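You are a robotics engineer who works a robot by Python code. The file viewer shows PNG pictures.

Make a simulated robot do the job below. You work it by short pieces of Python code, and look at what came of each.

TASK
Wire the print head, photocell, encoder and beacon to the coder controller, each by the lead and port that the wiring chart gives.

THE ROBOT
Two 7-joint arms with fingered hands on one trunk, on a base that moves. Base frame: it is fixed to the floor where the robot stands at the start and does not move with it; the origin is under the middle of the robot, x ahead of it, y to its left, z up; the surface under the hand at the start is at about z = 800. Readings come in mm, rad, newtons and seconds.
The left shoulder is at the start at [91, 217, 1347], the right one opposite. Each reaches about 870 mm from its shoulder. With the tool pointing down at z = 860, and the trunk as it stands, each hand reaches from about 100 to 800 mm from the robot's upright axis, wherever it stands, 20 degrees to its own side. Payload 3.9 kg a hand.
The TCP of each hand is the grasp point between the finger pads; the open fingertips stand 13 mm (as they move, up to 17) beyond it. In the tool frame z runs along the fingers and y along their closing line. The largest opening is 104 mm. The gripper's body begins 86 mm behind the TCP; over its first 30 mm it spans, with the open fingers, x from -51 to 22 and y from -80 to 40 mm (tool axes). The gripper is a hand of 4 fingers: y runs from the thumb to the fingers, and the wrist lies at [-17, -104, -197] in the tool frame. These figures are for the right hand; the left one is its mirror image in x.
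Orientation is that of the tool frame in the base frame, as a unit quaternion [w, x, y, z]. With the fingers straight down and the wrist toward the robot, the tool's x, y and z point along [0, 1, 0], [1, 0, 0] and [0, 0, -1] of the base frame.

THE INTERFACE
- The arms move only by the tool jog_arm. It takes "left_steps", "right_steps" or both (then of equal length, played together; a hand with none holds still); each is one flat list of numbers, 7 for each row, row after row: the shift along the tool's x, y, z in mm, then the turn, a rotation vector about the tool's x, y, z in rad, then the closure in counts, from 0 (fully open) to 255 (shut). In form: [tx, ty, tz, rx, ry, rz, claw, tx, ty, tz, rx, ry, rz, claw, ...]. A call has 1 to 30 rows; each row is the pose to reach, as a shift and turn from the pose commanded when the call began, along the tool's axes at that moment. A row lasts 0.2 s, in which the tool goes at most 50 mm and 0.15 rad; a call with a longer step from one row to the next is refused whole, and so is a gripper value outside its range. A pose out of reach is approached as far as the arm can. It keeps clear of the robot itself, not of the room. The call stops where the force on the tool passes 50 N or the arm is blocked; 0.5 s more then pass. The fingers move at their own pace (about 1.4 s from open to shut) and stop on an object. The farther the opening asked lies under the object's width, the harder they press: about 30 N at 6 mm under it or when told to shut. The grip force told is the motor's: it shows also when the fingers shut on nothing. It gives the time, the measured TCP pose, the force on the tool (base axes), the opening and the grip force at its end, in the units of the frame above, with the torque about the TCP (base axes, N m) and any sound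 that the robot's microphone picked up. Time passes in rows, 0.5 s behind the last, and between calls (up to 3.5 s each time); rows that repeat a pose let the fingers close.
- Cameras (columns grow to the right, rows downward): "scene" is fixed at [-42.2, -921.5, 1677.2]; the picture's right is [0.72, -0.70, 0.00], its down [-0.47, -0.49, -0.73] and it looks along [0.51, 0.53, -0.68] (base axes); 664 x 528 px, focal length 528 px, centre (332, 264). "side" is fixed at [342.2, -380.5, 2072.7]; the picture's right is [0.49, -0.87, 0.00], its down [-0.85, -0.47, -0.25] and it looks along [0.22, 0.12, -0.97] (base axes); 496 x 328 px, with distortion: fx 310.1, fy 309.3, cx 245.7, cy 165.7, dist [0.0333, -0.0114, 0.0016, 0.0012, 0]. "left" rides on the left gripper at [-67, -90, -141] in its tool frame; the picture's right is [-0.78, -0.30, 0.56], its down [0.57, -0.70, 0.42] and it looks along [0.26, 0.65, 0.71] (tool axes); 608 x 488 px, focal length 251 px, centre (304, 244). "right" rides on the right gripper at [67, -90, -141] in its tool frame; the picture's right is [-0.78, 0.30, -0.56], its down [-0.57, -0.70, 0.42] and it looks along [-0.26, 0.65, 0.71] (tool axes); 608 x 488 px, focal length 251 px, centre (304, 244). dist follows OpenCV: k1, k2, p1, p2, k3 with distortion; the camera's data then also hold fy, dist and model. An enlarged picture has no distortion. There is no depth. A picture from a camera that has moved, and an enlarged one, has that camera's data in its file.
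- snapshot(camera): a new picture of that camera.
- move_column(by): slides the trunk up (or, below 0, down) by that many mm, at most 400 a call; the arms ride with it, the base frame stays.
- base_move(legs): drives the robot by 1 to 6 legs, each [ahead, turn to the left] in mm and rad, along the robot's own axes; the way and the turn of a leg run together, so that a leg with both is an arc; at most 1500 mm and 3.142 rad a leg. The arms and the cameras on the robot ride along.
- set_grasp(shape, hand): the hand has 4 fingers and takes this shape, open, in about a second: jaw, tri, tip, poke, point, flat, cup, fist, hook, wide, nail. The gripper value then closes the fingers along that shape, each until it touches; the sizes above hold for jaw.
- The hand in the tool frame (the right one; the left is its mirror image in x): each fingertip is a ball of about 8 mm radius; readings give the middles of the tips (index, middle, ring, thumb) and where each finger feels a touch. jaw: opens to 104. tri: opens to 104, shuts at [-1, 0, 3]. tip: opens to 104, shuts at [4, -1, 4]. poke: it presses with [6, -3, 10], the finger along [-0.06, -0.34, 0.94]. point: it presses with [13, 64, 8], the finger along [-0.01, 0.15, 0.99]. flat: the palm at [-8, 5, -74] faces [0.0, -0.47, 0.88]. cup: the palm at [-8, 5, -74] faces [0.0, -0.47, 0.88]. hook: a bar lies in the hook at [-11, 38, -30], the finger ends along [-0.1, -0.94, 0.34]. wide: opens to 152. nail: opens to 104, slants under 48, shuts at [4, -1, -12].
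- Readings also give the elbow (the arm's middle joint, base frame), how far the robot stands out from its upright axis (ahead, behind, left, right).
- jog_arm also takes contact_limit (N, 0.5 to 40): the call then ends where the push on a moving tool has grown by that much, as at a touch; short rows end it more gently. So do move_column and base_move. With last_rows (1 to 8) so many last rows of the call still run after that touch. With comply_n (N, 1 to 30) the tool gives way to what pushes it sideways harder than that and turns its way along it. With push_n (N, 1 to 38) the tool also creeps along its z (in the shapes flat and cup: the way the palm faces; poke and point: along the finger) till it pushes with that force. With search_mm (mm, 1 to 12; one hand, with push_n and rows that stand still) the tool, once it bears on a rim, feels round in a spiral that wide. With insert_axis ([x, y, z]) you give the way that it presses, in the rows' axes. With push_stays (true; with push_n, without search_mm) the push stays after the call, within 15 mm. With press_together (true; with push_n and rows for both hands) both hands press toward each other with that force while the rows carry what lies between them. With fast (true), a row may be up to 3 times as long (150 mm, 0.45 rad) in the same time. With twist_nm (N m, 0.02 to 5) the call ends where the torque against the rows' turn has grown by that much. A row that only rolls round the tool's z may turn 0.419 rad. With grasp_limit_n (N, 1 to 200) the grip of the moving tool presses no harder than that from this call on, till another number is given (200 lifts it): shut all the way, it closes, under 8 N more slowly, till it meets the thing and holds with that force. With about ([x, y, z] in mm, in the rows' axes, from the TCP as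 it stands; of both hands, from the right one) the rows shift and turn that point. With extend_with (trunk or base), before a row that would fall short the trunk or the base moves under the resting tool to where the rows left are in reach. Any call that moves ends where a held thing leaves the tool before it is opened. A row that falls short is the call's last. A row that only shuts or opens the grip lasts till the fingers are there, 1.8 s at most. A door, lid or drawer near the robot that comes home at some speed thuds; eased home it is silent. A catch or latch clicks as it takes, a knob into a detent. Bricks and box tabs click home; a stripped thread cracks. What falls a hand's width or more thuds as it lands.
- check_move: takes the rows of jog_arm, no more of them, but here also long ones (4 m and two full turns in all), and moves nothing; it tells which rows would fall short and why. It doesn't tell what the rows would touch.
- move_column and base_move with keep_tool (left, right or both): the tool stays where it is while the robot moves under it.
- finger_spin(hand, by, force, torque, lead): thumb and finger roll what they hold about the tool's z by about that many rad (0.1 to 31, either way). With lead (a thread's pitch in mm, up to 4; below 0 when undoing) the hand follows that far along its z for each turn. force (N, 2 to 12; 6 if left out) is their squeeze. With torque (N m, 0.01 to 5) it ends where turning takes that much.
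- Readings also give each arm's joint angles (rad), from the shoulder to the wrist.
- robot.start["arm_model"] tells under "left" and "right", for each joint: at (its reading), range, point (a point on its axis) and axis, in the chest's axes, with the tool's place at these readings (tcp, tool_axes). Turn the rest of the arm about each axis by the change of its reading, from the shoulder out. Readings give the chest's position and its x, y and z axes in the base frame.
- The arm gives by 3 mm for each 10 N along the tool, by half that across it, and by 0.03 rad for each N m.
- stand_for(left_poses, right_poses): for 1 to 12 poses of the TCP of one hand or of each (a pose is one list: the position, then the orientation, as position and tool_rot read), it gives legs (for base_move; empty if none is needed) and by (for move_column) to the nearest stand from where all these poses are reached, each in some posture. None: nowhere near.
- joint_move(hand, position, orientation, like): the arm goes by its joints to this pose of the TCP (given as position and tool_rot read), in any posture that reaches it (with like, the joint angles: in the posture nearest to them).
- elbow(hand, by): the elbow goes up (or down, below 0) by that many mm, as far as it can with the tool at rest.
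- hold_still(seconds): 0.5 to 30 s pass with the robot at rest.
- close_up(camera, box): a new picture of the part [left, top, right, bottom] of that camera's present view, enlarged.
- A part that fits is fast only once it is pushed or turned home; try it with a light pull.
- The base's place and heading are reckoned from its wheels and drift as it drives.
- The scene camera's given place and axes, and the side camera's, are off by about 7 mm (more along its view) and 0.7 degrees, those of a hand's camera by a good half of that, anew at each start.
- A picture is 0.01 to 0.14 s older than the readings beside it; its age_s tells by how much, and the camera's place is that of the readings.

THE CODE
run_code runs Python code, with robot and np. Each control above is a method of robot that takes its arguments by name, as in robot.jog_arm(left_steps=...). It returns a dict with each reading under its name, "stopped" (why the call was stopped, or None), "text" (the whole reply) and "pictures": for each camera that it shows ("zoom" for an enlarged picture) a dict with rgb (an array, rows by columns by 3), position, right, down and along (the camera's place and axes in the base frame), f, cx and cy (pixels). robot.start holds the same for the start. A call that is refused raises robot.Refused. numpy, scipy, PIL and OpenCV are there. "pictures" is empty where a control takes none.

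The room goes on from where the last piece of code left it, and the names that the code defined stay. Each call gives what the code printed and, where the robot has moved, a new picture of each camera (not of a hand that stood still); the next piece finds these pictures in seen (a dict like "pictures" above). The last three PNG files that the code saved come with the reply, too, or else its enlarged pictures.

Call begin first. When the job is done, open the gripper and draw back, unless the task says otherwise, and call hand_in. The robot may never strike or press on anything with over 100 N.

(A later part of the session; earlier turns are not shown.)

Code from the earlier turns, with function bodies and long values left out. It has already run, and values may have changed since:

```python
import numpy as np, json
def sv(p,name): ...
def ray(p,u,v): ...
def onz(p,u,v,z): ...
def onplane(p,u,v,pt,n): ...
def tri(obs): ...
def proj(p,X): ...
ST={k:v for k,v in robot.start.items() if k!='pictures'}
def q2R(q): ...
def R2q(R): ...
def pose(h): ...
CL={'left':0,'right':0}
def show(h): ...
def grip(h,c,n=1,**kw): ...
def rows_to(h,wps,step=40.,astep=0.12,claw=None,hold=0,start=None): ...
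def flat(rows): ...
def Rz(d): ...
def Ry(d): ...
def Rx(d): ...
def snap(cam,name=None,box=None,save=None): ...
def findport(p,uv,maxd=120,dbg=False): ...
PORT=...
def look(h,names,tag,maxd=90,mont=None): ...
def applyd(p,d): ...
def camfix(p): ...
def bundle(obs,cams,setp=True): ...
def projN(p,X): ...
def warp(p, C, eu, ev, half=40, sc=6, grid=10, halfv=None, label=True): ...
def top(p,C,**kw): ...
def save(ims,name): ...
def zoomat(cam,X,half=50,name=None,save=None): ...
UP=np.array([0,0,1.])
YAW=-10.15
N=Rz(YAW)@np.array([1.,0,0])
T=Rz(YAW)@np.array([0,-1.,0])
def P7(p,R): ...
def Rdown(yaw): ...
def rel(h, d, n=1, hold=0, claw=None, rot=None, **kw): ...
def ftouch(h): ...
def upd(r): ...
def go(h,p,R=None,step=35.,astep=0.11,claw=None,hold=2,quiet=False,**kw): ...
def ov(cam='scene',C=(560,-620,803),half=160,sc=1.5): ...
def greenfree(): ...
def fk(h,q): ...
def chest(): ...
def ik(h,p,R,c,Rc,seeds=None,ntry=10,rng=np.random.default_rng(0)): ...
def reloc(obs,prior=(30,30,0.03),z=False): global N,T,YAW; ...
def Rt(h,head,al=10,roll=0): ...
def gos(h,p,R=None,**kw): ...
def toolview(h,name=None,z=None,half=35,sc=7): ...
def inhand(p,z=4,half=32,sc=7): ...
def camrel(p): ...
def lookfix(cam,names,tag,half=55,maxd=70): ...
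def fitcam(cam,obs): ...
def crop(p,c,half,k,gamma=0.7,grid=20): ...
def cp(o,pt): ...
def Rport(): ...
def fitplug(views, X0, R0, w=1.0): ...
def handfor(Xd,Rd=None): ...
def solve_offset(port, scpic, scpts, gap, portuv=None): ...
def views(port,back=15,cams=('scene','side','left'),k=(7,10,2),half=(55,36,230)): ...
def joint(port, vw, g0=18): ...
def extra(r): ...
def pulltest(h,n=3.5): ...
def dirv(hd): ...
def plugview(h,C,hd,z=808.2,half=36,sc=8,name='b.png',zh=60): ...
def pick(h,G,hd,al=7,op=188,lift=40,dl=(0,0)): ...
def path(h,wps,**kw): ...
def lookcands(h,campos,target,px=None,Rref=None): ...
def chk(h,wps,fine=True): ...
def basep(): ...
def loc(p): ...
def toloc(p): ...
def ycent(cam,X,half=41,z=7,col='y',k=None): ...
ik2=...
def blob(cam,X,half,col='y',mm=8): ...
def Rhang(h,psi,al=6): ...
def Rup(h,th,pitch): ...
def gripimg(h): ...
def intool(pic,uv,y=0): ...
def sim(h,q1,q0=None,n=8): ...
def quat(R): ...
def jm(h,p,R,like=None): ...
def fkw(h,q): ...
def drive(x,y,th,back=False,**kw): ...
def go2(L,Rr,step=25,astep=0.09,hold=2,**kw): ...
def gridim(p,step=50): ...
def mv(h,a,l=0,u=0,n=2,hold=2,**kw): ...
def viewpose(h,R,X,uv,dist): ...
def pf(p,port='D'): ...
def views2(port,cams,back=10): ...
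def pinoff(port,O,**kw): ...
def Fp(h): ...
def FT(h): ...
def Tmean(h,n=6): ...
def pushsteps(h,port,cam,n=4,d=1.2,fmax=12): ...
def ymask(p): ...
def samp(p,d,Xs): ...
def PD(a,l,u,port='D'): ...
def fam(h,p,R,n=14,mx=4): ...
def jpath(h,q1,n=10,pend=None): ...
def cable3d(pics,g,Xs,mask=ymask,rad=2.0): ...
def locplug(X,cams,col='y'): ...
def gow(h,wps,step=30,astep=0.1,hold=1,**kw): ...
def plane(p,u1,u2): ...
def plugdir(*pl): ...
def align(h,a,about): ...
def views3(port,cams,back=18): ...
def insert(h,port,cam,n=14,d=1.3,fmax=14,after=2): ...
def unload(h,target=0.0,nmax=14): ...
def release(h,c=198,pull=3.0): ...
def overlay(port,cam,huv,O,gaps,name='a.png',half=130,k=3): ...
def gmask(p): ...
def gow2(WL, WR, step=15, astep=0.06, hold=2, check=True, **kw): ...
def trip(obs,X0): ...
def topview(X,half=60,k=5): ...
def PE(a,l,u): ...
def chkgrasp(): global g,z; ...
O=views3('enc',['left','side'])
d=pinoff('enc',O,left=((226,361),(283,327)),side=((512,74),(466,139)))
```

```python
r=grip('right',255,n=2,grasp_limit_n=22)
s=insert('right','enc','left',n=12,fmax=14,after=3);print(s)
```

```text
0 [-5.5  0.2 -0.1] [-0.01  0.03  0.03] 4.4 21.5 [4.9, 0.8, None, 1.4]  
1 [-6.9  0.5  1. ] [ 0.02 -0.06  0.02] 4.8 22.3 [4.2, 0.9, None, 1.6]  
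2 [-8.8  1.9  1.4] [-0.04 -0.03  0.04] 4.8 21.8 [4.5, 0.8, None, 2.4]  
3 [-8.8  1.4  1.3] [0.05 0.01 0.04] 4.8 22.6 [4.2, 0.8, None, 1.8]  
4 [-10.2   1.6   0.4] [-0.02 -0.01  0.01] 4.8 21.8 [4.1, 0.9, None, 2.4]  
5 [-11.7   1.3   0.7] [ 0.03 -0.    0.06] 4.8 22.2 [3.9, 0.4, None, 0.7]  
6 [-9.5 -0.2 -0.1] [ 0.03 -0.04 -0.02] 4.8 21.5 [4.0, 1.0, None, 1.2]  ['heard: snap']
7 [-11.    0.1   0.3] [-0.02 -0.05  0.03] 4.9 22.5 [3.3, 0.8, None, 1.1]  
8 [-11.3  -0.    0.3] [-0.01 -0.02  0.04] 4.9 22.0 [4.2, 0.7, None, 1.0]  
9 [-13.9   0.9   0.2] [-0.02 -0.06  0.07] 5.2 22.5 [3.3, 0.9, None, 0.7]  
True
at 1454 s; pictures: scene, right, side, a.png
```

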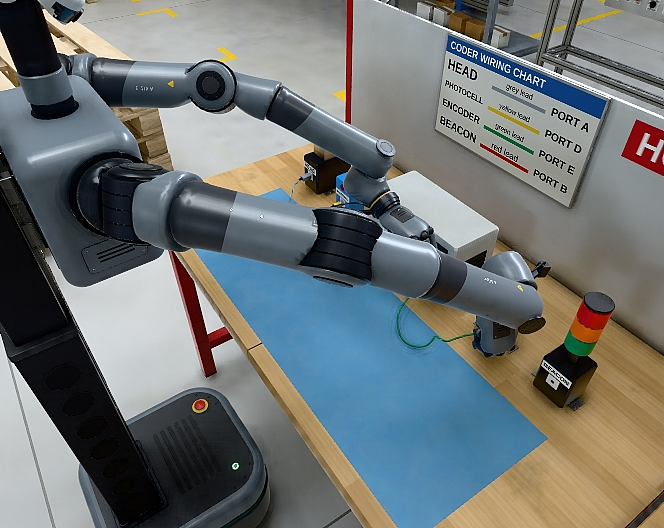

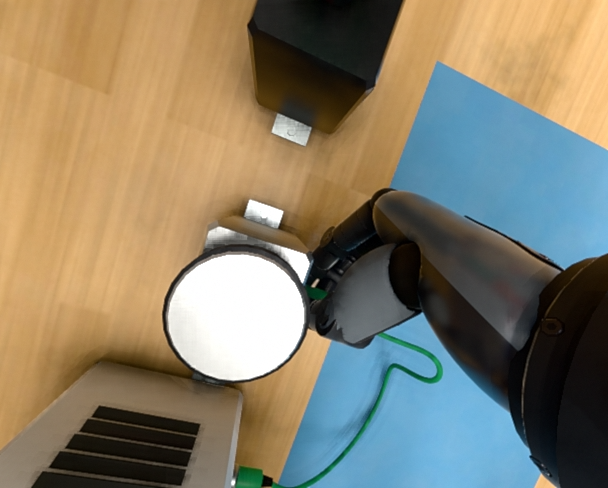

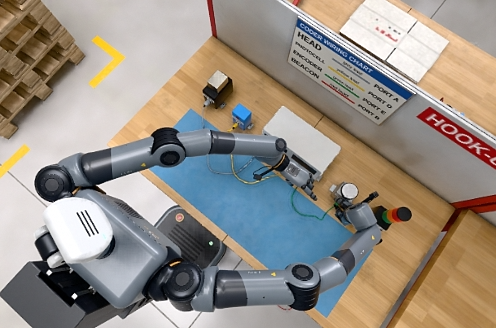

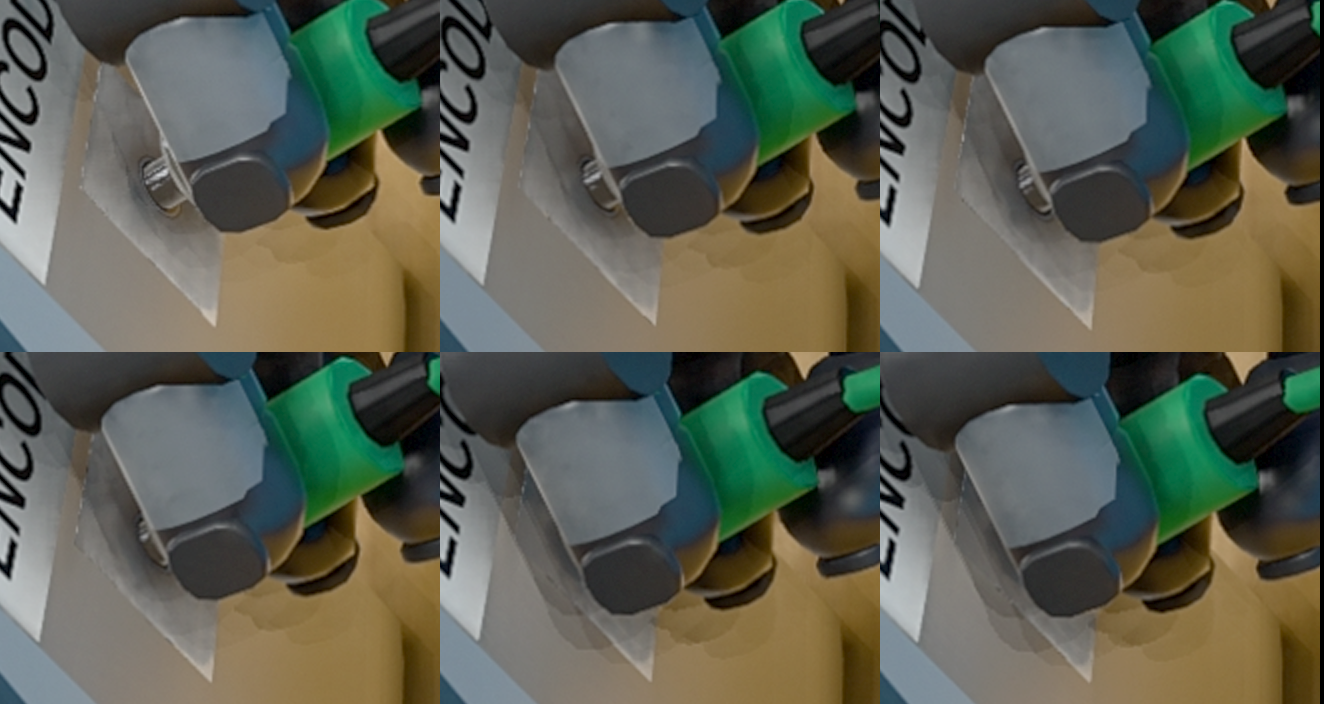

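```python
release('right',pull=2.5)
O=views3('enc',['left','side'])
```

```text
force [ 3.7 -0.9  0.8] steps 9
right p [ 657.6 -626.9  850.4] x [ 0.87 -0.48  0.08] z [ 0.39  0.59 -0.71] F [3.1, 0.0, 1.0] T [-0.02, -0.02, 0.01] gap 4.7 gf 22.1 stop None
    right_touch: [[6.4, 5.5, 4.4], [-10.9, 6.1, 0.7], -, [1.5, -8.9, 1.7]]
right p [ 642.2 -642.4  870.7] x [ 0.87 -0.48  0.08] z [ 0.38  0.59 -0.71] F [-0.5, 0.2, -0.4] T [-0.01, -0.03, 0.02] gap 22.5 gf 0.1 stop None
right p [ 601.7 -634.8  919.9] x [ 0.87 -0.48  0.08] z [ 0.38  0.59 -0.71] F [-1.0, 0.5, 0.1] T [-0.01, 0.02, 0.04] gap 22.5 gf 0.0 stop None
    right_mean force: [-0.08, 0.08, 0.02]
{'left': (173, 138, 3), 'side': (215, 134, 10)}
at 1469 s; pictures: scene, right, side, a.png, b.png
```

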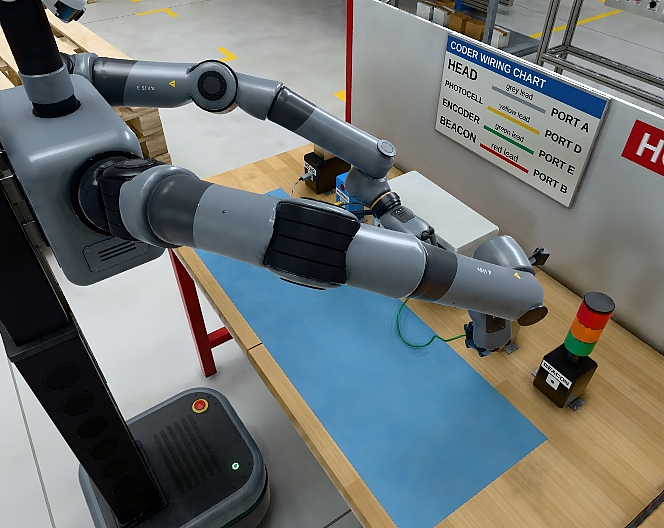

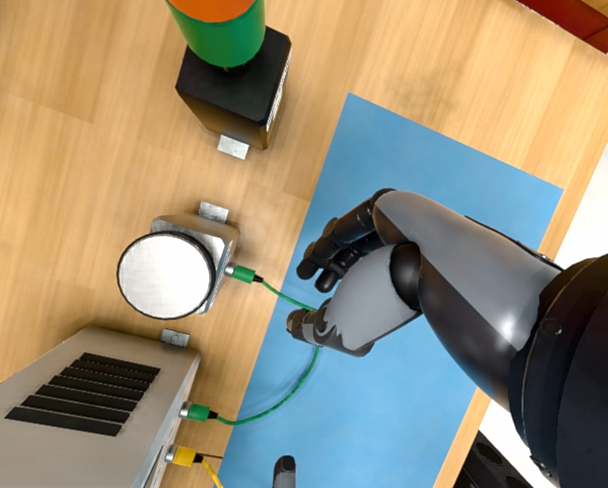

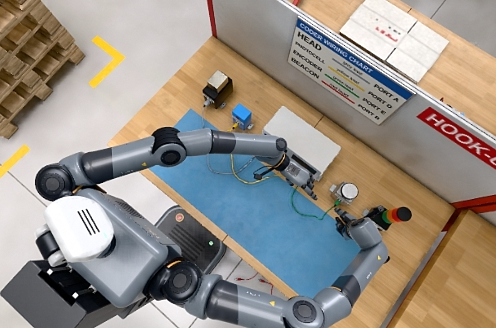

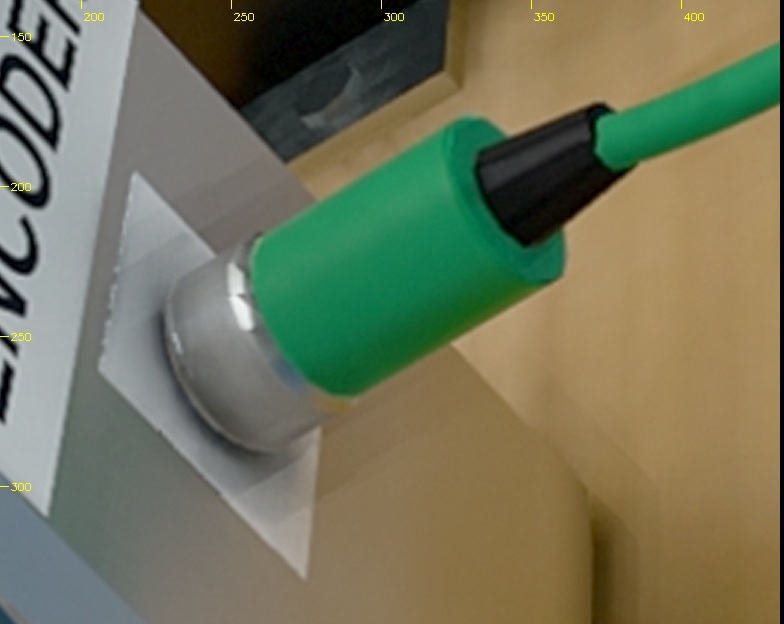

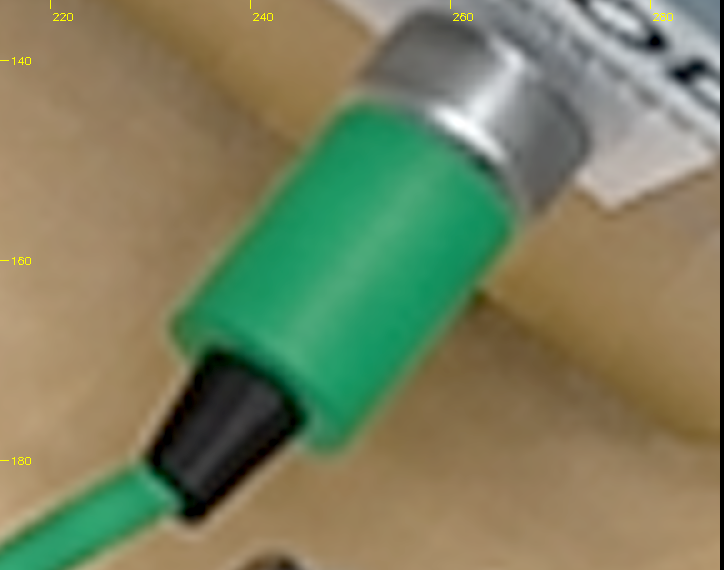

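```python
overlay('enc','left',(222,370),O,(0,1.5))
```

```text
at 1469 s; pictures: a.png
```

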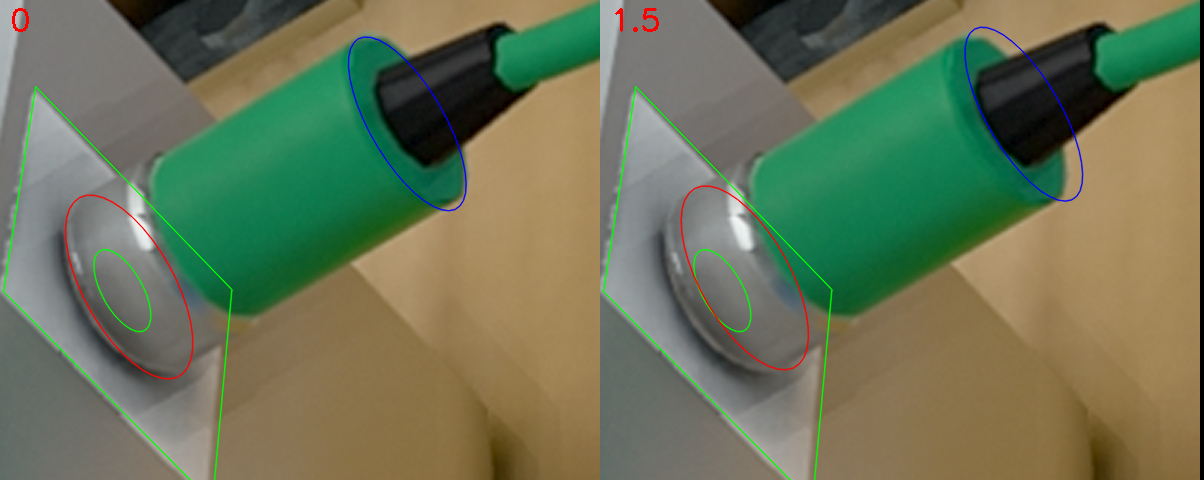

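```python
r=gos('left',pose('left')[0]-N*70+UP*90-T*40,Rup('left',YAW-55,25),step=25,contact_limit=5)
r=rel('right',-N*70+UP*100,n=4,hold=1,contact_limit=5)
print(basep(),chest())
```

```text
left p [ 561.1 -430.6 1023.7] x [ 0.91  0.42 -0.  ] z [ 0.17 -0.39 -0.9 ] F [-0.5, 0.1, 0.3] T [-0.01, -0.01, 0.02] gap 91.2 gf 0.1 stop None
right p [ 533.7 -623.2 1023.9] x [ 0.87 -0.48  0.08] z [ 0.38  0.59 -0.71] F [0.6, 0.0, 0.0] T [-0.01, 0.03, 0.01] gap 22.5 gf 0.0 stop None
(array([133.1, -69.5,   0. ]), np.float64(-9.568395178684748)) (array([ 133. ,  -70.7, 1225.7]), array([[ 0.99,  0.16,  0.  ],
       [-0.16,  0.99, -0.  ],
       [-0.  ,  0.  ,  1.  ]]))
at 1480 s; pictures: scene, right, left, side
```

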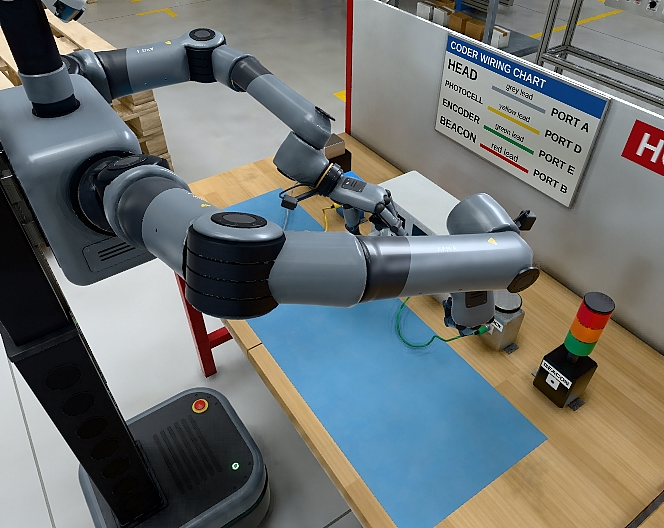

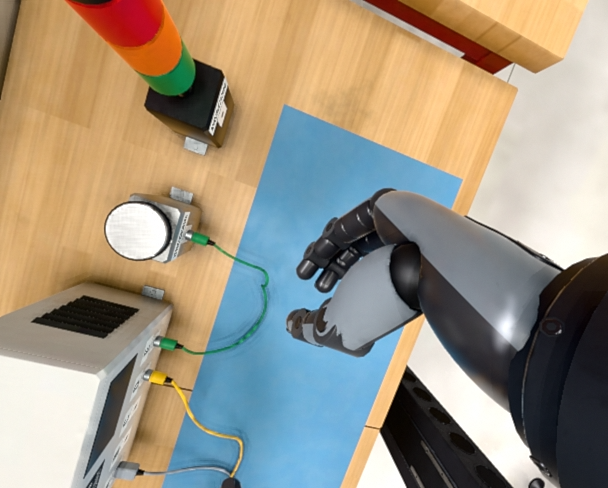

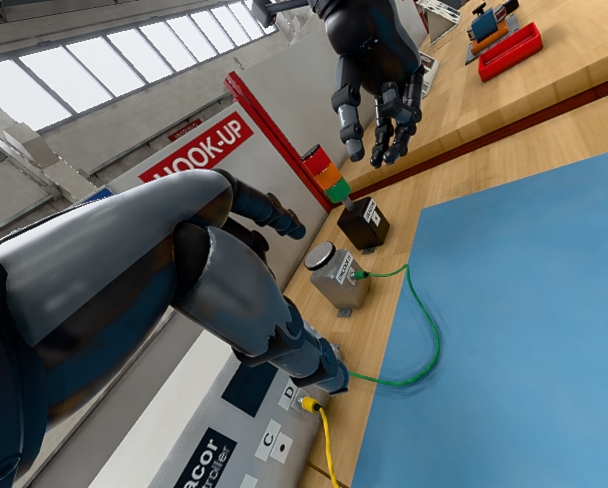

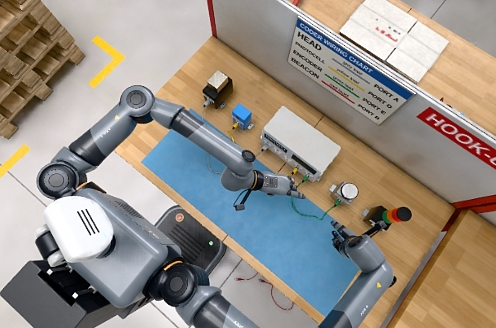

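```python
r=upd(robot.base_move(legs=[[-370,0]]));print(r['stopped'],ST['robot x, y, heading'],extra(r),ST['stands out'])
show('left');show('right')
s=snap('side',None,[190,230,340,328]);save([gridim(s)],'a.png')
```

```text
None [-225.2, -13.5, -0.167] ['time_s: 1482.5', 'stops so far: 1'] [544.0, 242.0, 292.0, 633.0]
left p [ 205.7 -371.6 1021.4] x [0.91 0.41 0.  ] z [ 0.17 -0.38 -0.91] F [0.1, -0.1, 0.5] T [-0.01, 0.01, -0.02] gap 91.2 gf 0.1 stop None
right p [ 175.5 -564.3 1022.8] x [ 0.87 -0.48  0.07] z [ 0.39  0.59 -0.71] F [0.2, 0.1, -0.6] T [0.0, -0.02, 0.01] gap 22.5 gf 0.0 stop None
at 1482 s; pictures: scene, right, left, side, a.png
```

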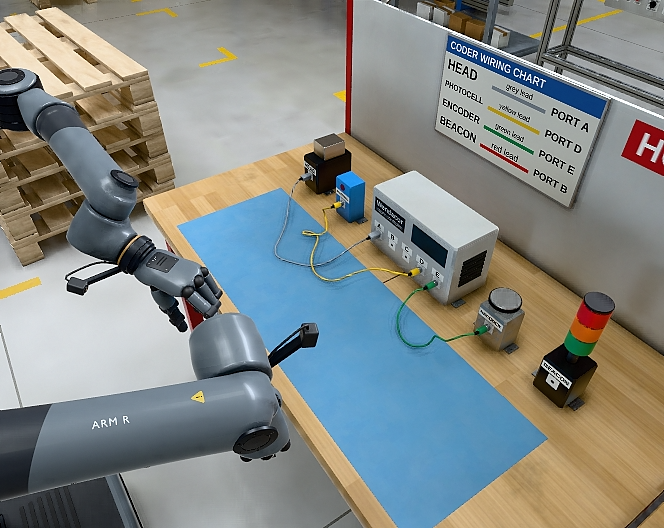

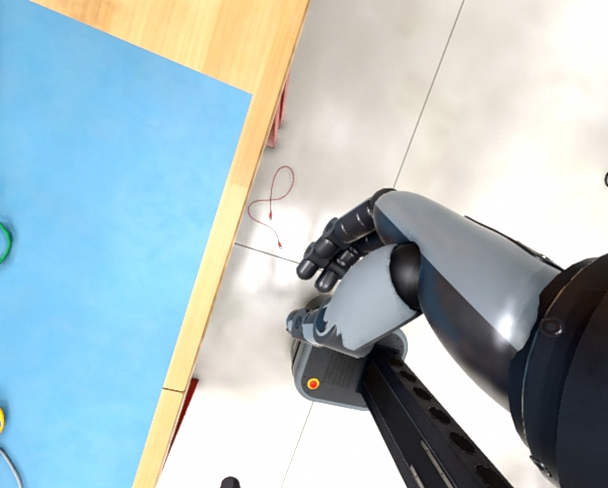

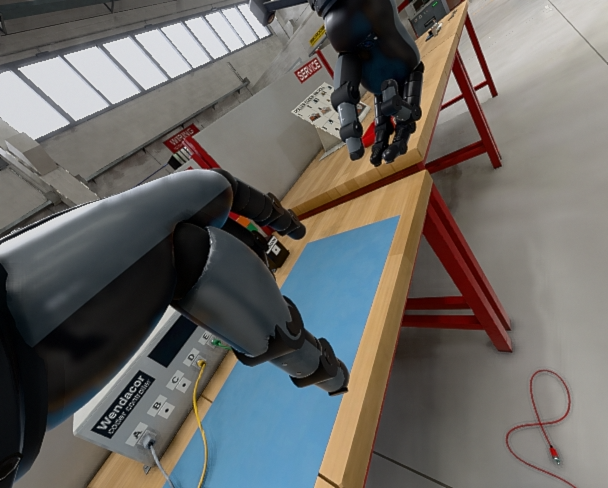

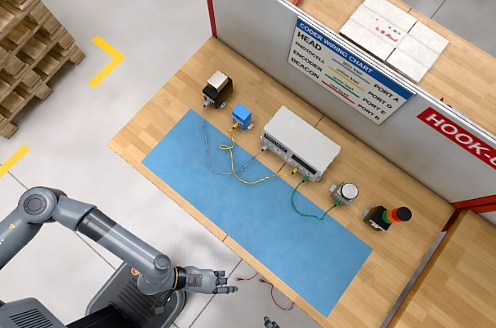

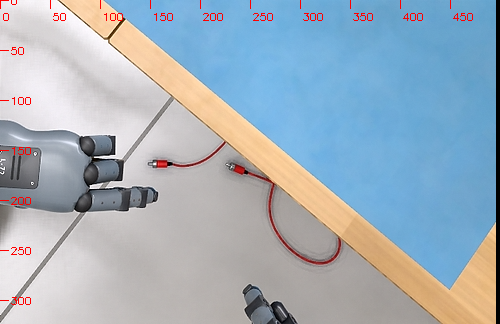

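```python
a=zoomat('right',[190,-600,7],60,'rf');save([top(a,[190,-600,7],half=250,sc=1.8,grid=50)],'a.png')
th=basep()[1]
P1=np.array([145,-440,7.3]);print(toloc(P1))
print(r['text'][-900:])
```

```text
[ 435.94 -359.03    7.3 ]
2.6, 52.6, 3.1], [10.7, -4.0, -45.6], [30.1, -7.5, -53.9], [-0.2, -55.2, 3.0]]
left_joint angles: [1.576, 0.365, -1.401, 1.559, -2.419, 0.609, -2.103]
left_elbow: [186.4, 126.3, 1246.5]
right_position: [175.5, -564.3, 1022.8]
right_tool_rot: [-0.357, 0.899, -0.218, 0.128]
right_contact_force: [0.2, 0.1, -0.6]
right_wrist_torque: [0.0, -0.02, 0.01]
right_finger_gap: 22.5
right_grip_force: 0.0
right_shape: tri
right_fingertips: [[7.5, 19.1, 4.1], [-10.8, 18.8, 4.0], [-29.3, -7.4, -53.8], [-0.6, -20.3, 3.5]]
right_joint angles: [1.599, 1.927, -1.943, 1.538, -1.122, 1.178, -1.471]
right_elbow: [-207.4, -517.9, 1321.5]
trunk travel left (down, up): [-677.0, 263.0]
robot x, y, heading: [-225.2, -13.5, -0.167]
stands out: [544.0, 242.0, 292.0, 633.0]
chest position: [-221.1, -11.3, 1224.2]
chest axes: [[0.9857, -0.1683, -0.0019], [0.1683, 0.9857, 0.0002], [0.0018, -0.0006, 1.0]]
stops so far: 1
at 1482 s; pictures: a.png
```

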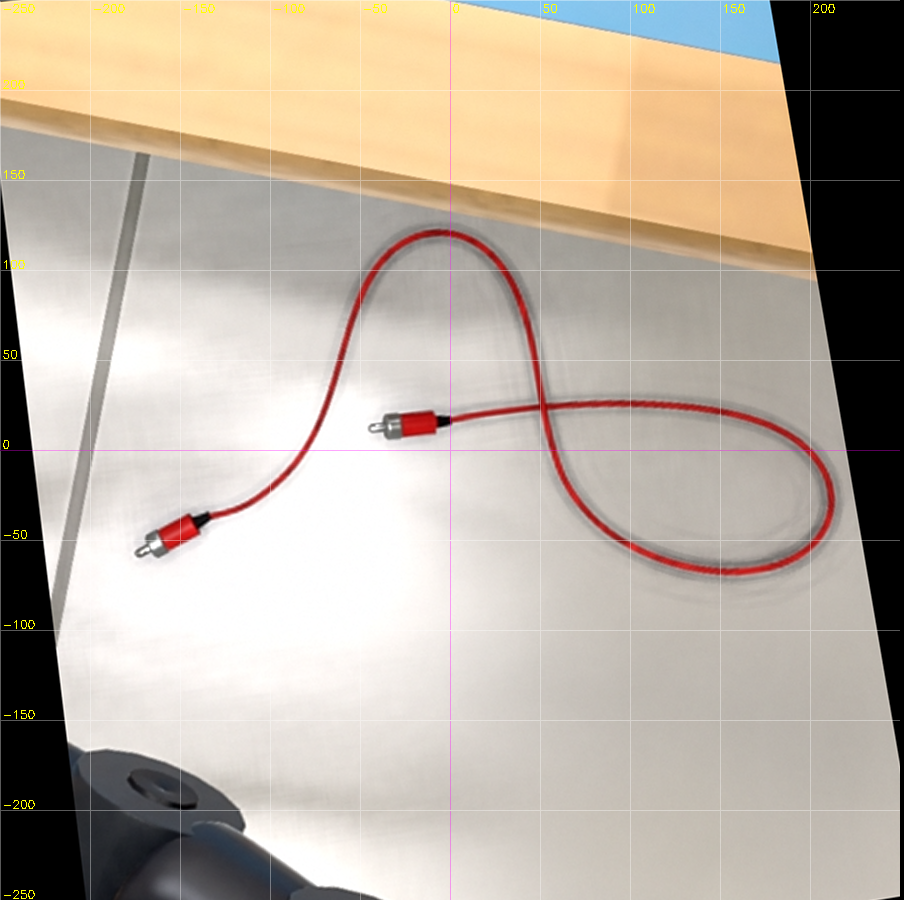

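```python
P1=np.array([143,-445.5,7.3]);HD=116.6
cz=chest()[0][2]
Rg=Rt('right',HD,0,0)
print('floor');qf=fam('right',P1+[0,0,cz-600],Rg)
print('high');pr_=loc([400,-340,cz-330]);qh=fam('right',pr_,Rg)
print('hold');qq=fam('right',loc([395,-189,cz-10]),Rt('right',th+2,0,58))
print('hold2');qq=fam('right',loc([395,-189,cz-10]),Rt('right',th+90,0,30))
Rl=Rt('left',th-90,55,20);print('left');ql=fam('left',loc([400,100,cz-200]),Rl)
```

```text
floor
    0.0 [-0.05  0.97 -0.6   1.53  1.33 -0.43 -0.66] 0.98 [  84. -450. 1047.]
    0.0 [ 0.31  1.19 -1.35  1.43  0.4   0.12  0.63] 1.08 [ 146. -475. 1102.]
    0.0 [ 0.51  1.24 -1.44  1.55  1.91 -0.02 -0.76] 0.95 [ 180. -475. 1129.]
    0.0 [ 0.4   1.23 -1.41  1.54  1.16  0.03 -0.07] 0.97 [ 162. -477. 1117.]
high
    0.0 [-0.6   1.32  0.19  1.97 -1.47  0.74  2.45] 0.55 [   3. -498. 1170.]
    0.04 [ 1.21  2.   -2.06  2.12 -0.57  0.21  1.79] 0.39 [  76. -496. 1314.]
    0.2 [ 0.09  2.05 -0.96  2.24  0.13  0.09  1.21] 0.28 [  89. -488. 1336.]
    0.56 [-0.3   0.38  0.31  2.33  0.91 -1.55 -0.56] 0.18 [   7. -334.  965.]
hold
    0.0 [ 0.41  2.   -0.13  2.02 -0.73  1.48 -1.15] 0.5 [  94. -481. 1352.]
    0.0 [-0.17  1.94  0.47  1.97 -0.79  1.52 -1.11] 0.49 [ 101. -486. 1337.]
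    0.01 [ 2.28  1.93 -2.01  2.07 -0.88  1.52 -1.09] 0.45 [ 103. -489. 1338.]
    0.19 [-0.24  1.9   0.82  2.22  2.45 -1.52  2.38] 0.29 [  95. -488. 1333.]
hold2
    0.01 [ 2.42  1.6  -2.04  1.96 -1.08  1.54 -2.45] 0.47 [ 164. -449. 1404.]
    0.14 [-0.68  2.25  1.08  1.82 -1.01  1.56 -2.5 ] 0.31 [ 154. -438. 1394.]
    0.37 [ 2.51  1.63 -1.94  2.29  2.15 -1.51  1.01] 0.22 [ 151. -450. 1409.]
    0.46 [ 1.92  1.65 -1.29  2.3   2.11 -1.64  1.09] 0.21 [ 174. -465. 1369.]
left
    0.25 [-0.13  1.13 -0.06  2.26 -1.63  0.91 -2.16] 0.26 [  76.  487. 1096.]
    1.34 [-0.53  2.43  0.33  2.31 -2.5  -0.17 -0.41] 0.14 [ 170.  417. 1417.]
at 1482 s; pictures: none, as the robot has not moved
```

```python
pl=loc([440,10,cz-170])
ql=fam('left',pl,Rl)
q1=min([o[1] for o in ik2('left',pl,Rl,ntry=20)],key=lambda q:np.abs(q-np.array(ST['left_joint angles'])).sum());print(q1)
WL=jpath('left',q1,pend=(pl,Rl));print([toloc(w[0]).round().tolist() for w in WL]);print(chk('left',WL))
pr_=loc([430,-360,cz-380])
q2=min([o[1] for o in ik2('right',pr_,Rg,ntry=24)],key=lambda q:np.abs(q-[0.7,1.6,-1.6,1.9,-0.2,0.2,1.2]).sum());print(q2)
WR=jpath('right',q2,n=12,pend=(pr_,Rg));print([toloc(w[0]).round().tolist() for w in WR]);print([round((w[0]-PORT['D'])@N) for w in WR])
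```

```text
0.1 [ 0.34  0.92 -0.34  2.18 -1.9   1.07 -1.82] 0.33 [ 189.  442. 1064.]
    1.7 [ 0.1   0.08 -0.31  2.46  0.58 -1.7   1.19] 0.06 [130. 237. 939.]
    1.94 [ 1.75  1.48 -2.12  2.47  0.35 -0.24  2.7 ] 0.04 [ 230.  462. 1331.]
[ 0.8   1.36 -0.89  2.2  -1.68  0.62 -1.66]
[[488.0, -253.0, 1028.0], [491.0, -224.0, 1033.0], [493.0, -193.0, 1038.0], [493.0, -162.0, 1043.0], [491.0, -130.0, 1047.0], [487.0, -99.0, 1050.0], [480.0, -68.0, 1052.0], [469.0, -40.0, 1054.0], [456.0, -13.0, 1054.0], [440.0, 10.0, 1054.0]]
every row is in reach
[ 0.76  1.82 -1.67  1.99 -0.13  0.14  1.38]
[[501.0, -462.0, 1012.0], [511.0, -449.0, 1002.0], [518.0, -438.0, 990.0], [520.0, -430.0, 976.0], [519.0, -423.0, 962.0], [514.0, -417.0, 945.0], [505.0, -410.0, 928.0], [493.0, -402.0, 910.0], [479.0, -393.0, 892.0], [463.0, -382.0, 875.0], [446.0, -371.0, 859.0], [430.0, -360.0, 844.0]]
[-488, -478, -472, -469, -470, -476, -484, -496, -511, -527, -543, -560]
at 1482 s; pictures: scene, side
```

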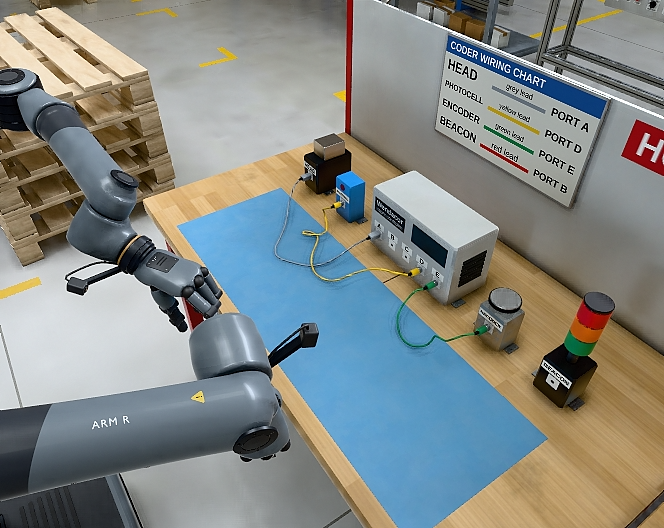

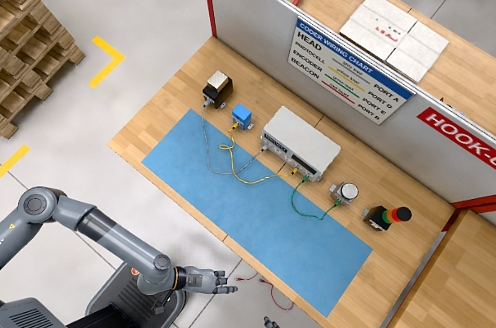

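```python
r=grip('left',160,n=1)
r=gow('left',WL,step=35,astep=0.11,hold=1)
r=gow('right',WR,step=35,astep=0.12,hold=1)
r=upd(robot.set_grasp(shape='nail',hand='right'));CL['right']=0
r=grip('right',190,n=2,grasp_limit_n=5)
print(ST['stands out'],[round((np.array(ST[k])-PORT['D'])@N) for k in('left_position','right_position','left_elbow','right_elbow')],ST['chest position'],ST['left_elbow'],ST['right_elbow'])
```

```text
left p [ 210.9  -75.3 1053.6] x [-0.18  0.61 -0.77] z [-0.33 -0.78 -0.54] F [-0.7, 0.0, 1.4] T [0.0, -0.01, 0.02] gap 40.0 gf 0.1 stop None
   q [1.054, 1.436, -1.173, 2.204, -1.63, 0.496, -1.63] ['time_s: 1488.6', 'stops so far: 1']
right p [ 138.3 -439.7  844. ] x [-0.45  0.89  0.  ] z [-0.  0. -1.] F [-0.8, 0.3, 0.1] T [0.01, -0.03, 0.01] gap 22.5 gf 0.0 stop None
   q [1.124, 1.812, -2.058, 2.03, 0.112, 0.108, 1.14] ['time_s: 1496.8', 'stops so far: 1']
[514.0, 242.0, 549.0, 570.0] [-556, -561, -775, -865] [-222.4, -11.7, 1224.6] [76.1, 424.2, 1250.3] [-187.0, -528.1, 1292.1]
at 1501 s; pictures: scene, right, left, side
```

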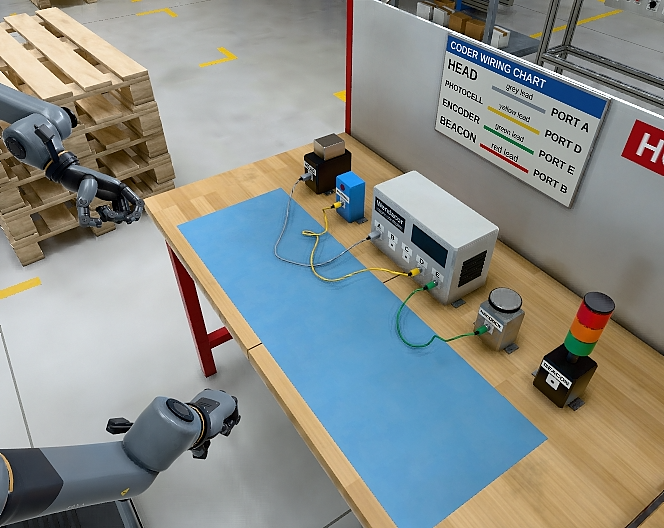

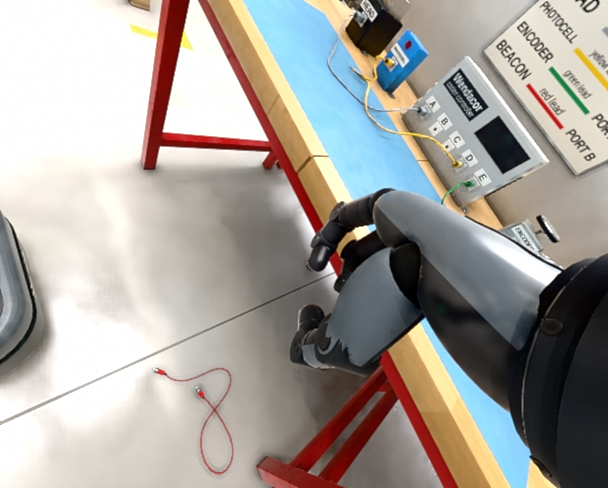

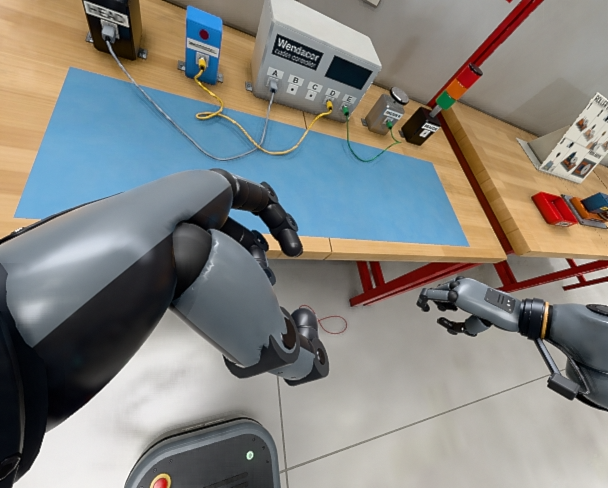

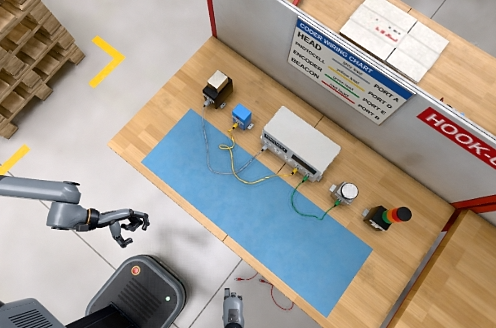

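```python
r=upd(robot.move_column(by=-320));print(r['stopped'],ST['chest position'])
r=upd(robot.move_column(by=-300));print(r['stopped'],ST['chest position']);show('left');show('right')
r=gos('right',P1+[0,0,85]-Rg@np.array([4.5,0,0.]),Rg,step=25,hold=2)
a=plugview('right',P1,HD,z=7.3,name='a.png')
```

```text
None [-221.6, -10.6, 904.6]
None [-223.6, -8.7, 606.4]
left p [210.  -76.4 432.8] x [-0.18  0.61 -0.77] z [-0.33 -0.78 -0.54] F [-1.0, -1.0, 0.1] T [0.01, 0.0, 0.02] gap 40.0 gf 0.2 stop None
right p [ 139.9 -439.7  224.1] x [-0.45  0.89  0.  ] z [-0.  0. -1.] F [0.3, 0.4, -0.3] T [0.0, 0.0, -0.01] gap 26.8 gf 0.0 stop None
right p [ 146.1 -447.1   92.1] x [-0.45  0.9  -0.  ] z [ 0. -0. -1.] F [-0.3, -0.3, 0.4] T [-0.02, 0.01, 0.01] gap 26.8 gf 0.1 stop None
at 1511 s; pictures: scene, right, left, side, a.png
```

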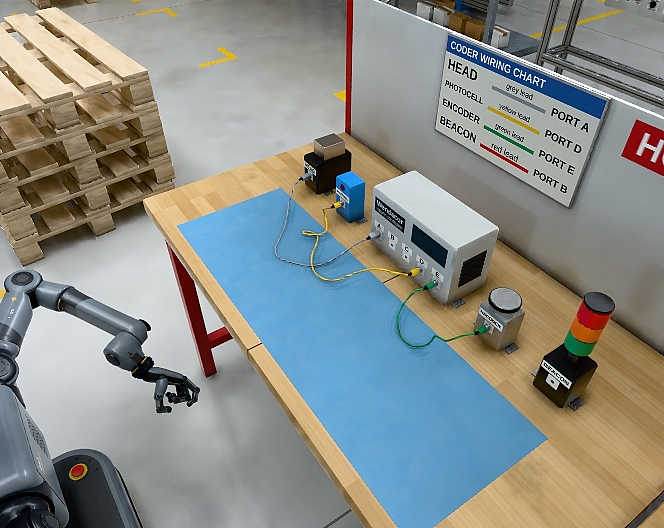

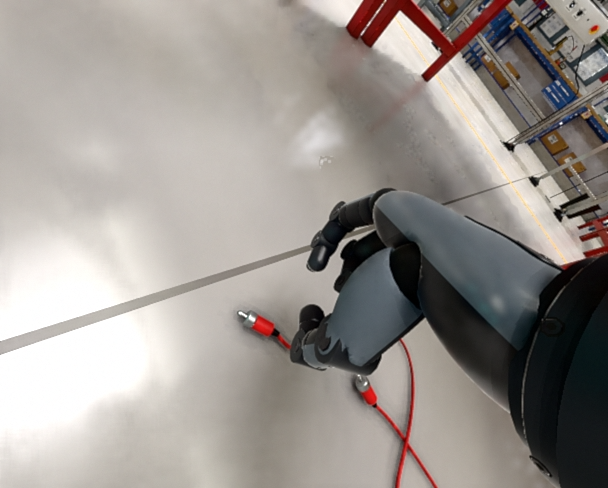

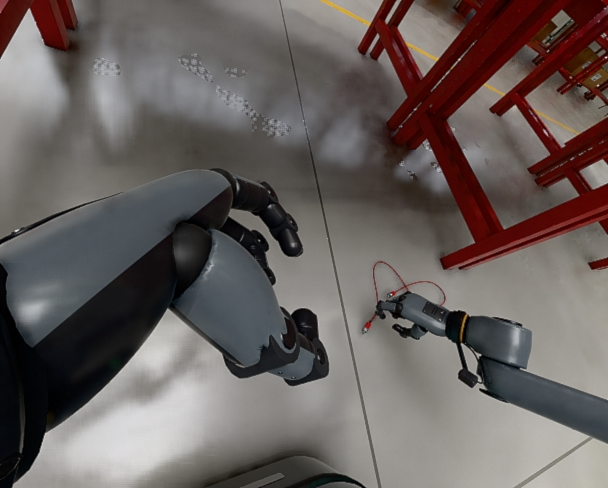

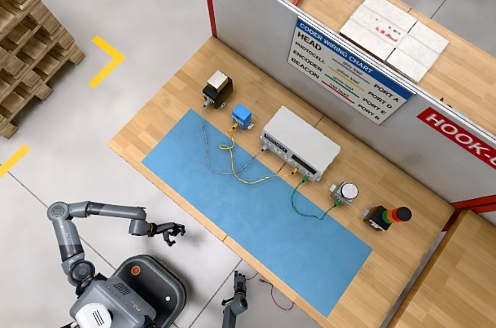

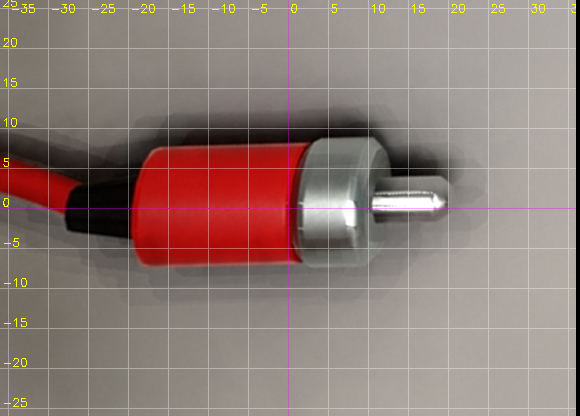

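```python
P1=P1+dirv(HD)*-5.5+dirv(HD+90)*0.5;HD+=1.5;Rg=Rt('right',HD,0,0)
r=gos('right',P1+[0,0,28]-Rg@np.array([4.5,0,0.]),Rg,step=20,hold=3)
a=plugview('right',P1,HD,z=7.3,name='a.png');print(ST['right_fingertips'])
p,R=pose('right');print(Rg.T@(p-P1))
print([np.round(Rg.T@(p+R@np.array(t)-P1),1) for t in (ST['right_fingertips'][0],ST['right_fingertips'][3])])
```

```text
right p [ 145.2 -455.8   35.8] x [-0.47  0.88  0.  ] z [ 0.  0. -1.] F [0.5, -0.1, 0.2] T [-0.02, 0.02, -0.02] gap 26.8 gf 0.1 stop None
[[9.0, 19.2, -11.7], [-11.0, -3.0, -45.2], [-29.3, -7.4, -53.8], [-0.4, -21.7, -12.6]]
[ -4.64  -2.27 -28.5 ]
[array([  4.3,  16.9, -40.3]), array([ -5., -24., -41.])]
at 1512 s; pictures: scene, right, side, a.png
```

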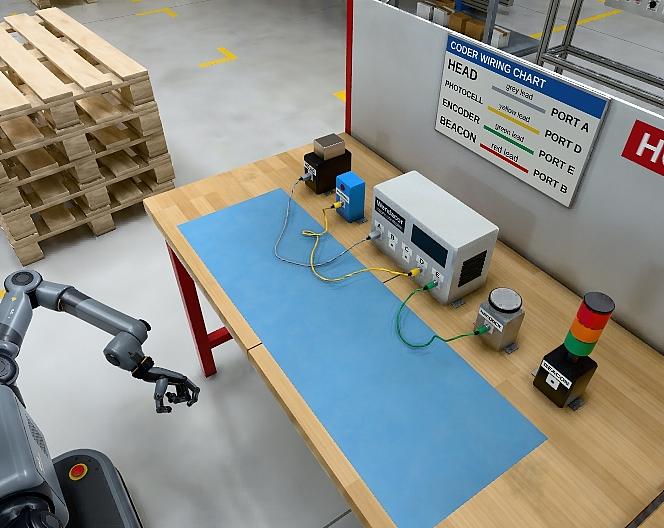

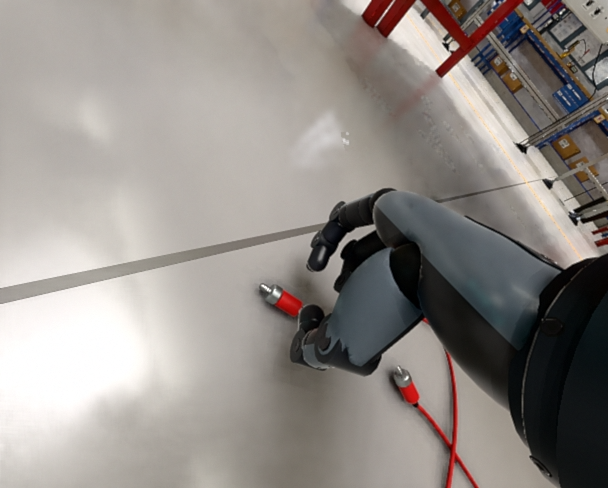

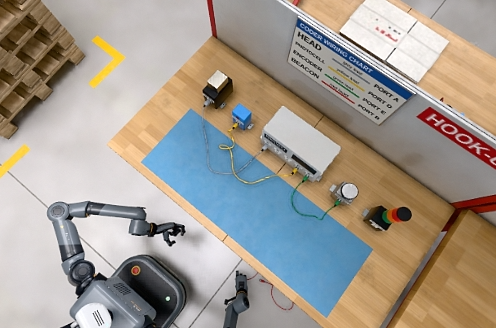

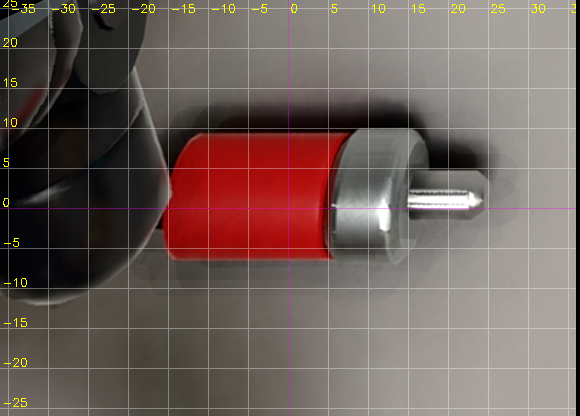

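```python
r=rel('right',Rg@np.array([0,1.5,0])+[0,0,-24],n=4,hold=2)
r=rel('right',[0,0,-24],n=24,hold=0,contact_limit=2.5)
a=snap('right',None,[236,245,356,341]);save([a['rgb']],'b.png')
```

```text
right p [ 147.8 -454.7   10.6] x [-0.47  0.88  0.  ] z [ 0.  0. -1.] F [-0.5, 0.4, -1.1] T [0.0, -0.01, 0.0] gap 26.8 gf 0.0 stop None
    right_mean force: [0.44, 0.34, 0.14]
right p [ 147.  -455.4   -6.3] x [-0.47  0.88  0.  ] z [ 0.  0. -1.] F [-0.5, 0.0, 1.1] T [-0.02, 0.03, 0.0] gap 26.9 gf 0.0 stop stopped in row 19 (right hand): the force on the tool changed by as much as was asked; the commanded pose now lies on the row's line, as far along as the tool got
    right_touch: [-, -, -, [6.2, -17.3, -3.6]]
at 1518 s; pictures: scene, right, side, b.png
```

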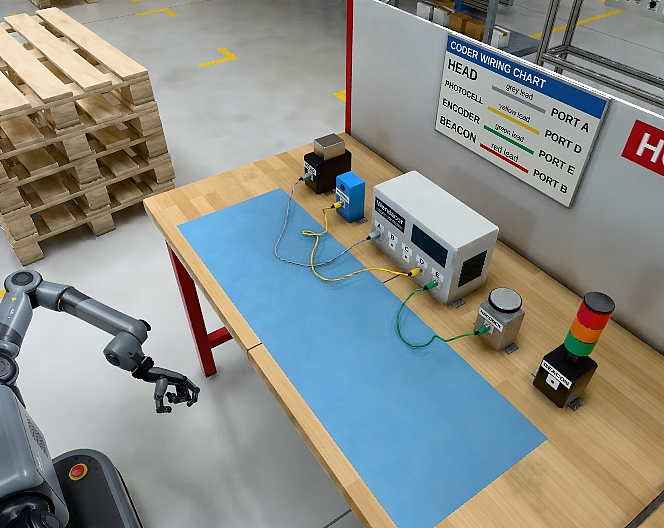

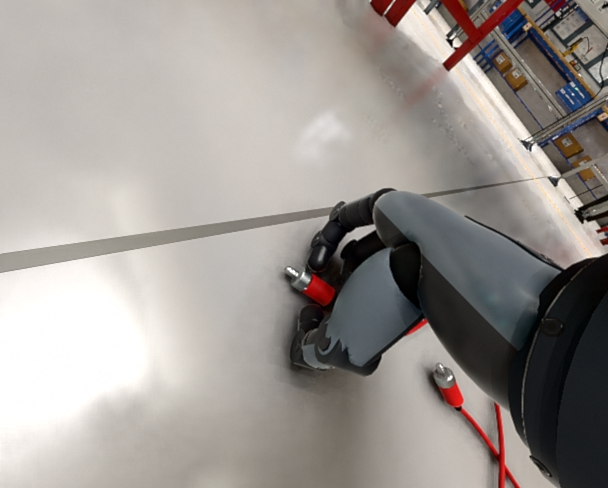

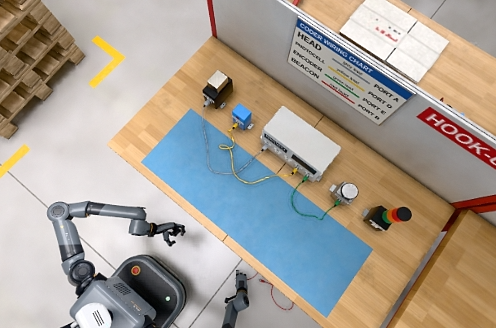

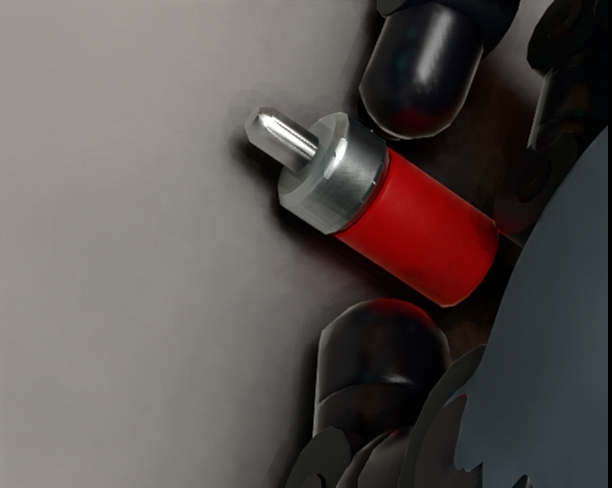

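```python
CL['right']=255
r=upd(robot.jog_arm(right_steps=[0,0,0,0,0,0,255]*4,grasp_limit_n=5,push_n=3));show('right');print(ST['right_fingertips'],r.get('right_touch'))
a0=snap('right',None,[236,245,356,341])
r=rel('right',[0,0,32],n=4,hold=1);print(ST['right_fingertips'],r.get('right_touch'))
a=snap('right',None,[236,245,356,341]);save([a0['rgb'],a['rgb']],'b.png')
cz=chest()[0][2];th=basep()[1]
pH=loc([400,-215,cz-20]);RH=Rt('right',th+2,0,58)
print(ST['right_joint angles']);qq=fam('right',pH,RH)
pM=loc([430,-330,cz-300]);RM=Rt('right',th+75,0,12);qm=fam('right',pM,RM)
```

```text
right p [ 149.  -454.4   -4.5] x [-0.47  0.88  0.  ] z [ 0.  0. -1.] F [0.0, 0.4, 4.1] T [0.04, 0.05, -0.01] gap 10.3 gf 5.0 stop None
[[7.8, 10.0, -12.2], [-11.0, -3.6, -51.3], [-29.8, -6.8, -59.6], [-0.1, -15.2, -14.4]] [[7.8, 5.9, -9.4], None, None, [3.5, -8.5, -11.2]]
right p [ 147.8 -454.4   25.1] x [-0.47  0.88  0.  ] z [ 0.  0. -1.] F [0.7, -0.4, -1.2] T [-0.03, -0.01, 0.0] gap 9.7 gf 5.0 stop None
    right_touch: [[7.5, 3.3, -11.8], -, -, [1.3, -8.8, -14.0]]
[[7.8, 10.0, -12.2], [-12.0, -2.7, -55.7], [-30.3, -6.1, -61.2], [0.1, -15.5, -14.1]] [[7.5, 3.3, -11.8], None, None, [1.3, -8.8, -14.0]]
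[0.398, 1.23, -1.45, 1.431, 0.435, 0.157, 0.641]
    0.0 [ 0.69  2.03 -0.5   2.   -0.74  1.48 -1.25] 0.51 [  82. -479.  736.]
    0.1 [-0.64  1.87  1.14  2.18  2.39 -1.54  2.3 ] 0.34 [  83. -489.  710.]
    0.32 [ 0.82  2.06 -0.35  2.25  2.52 -1.45  2.21] 0.26 [  71. -474.  746.]
    6.72 [ 2.73 -0.11  2.49  1.99 -2.09 -1.66  0.62] 0.08 [210. -41. 843.]
    0.01 [-0.13  1.57 -0.08  2.08 -1.99  1.09 -2.29] 0.43 [  85. -508.  602.]
    0.7 [-0.16  0.72 -0.02  2.35  0.5  -1.65  0.69] 0.16 [  52. -409.  388.]
    0.74 [-0.74  2.06  0.2   2.36  0.9  -0.73  1.5 ] 0.15 [ 117. -479.  719.]
    0.9 [-0.23  1.4  -0.14  2.39  0.8  -1.23  1.12] 0.13 [  62. -503.  552.]
at 1521 s; pictures: scene, right, side, b.png
```

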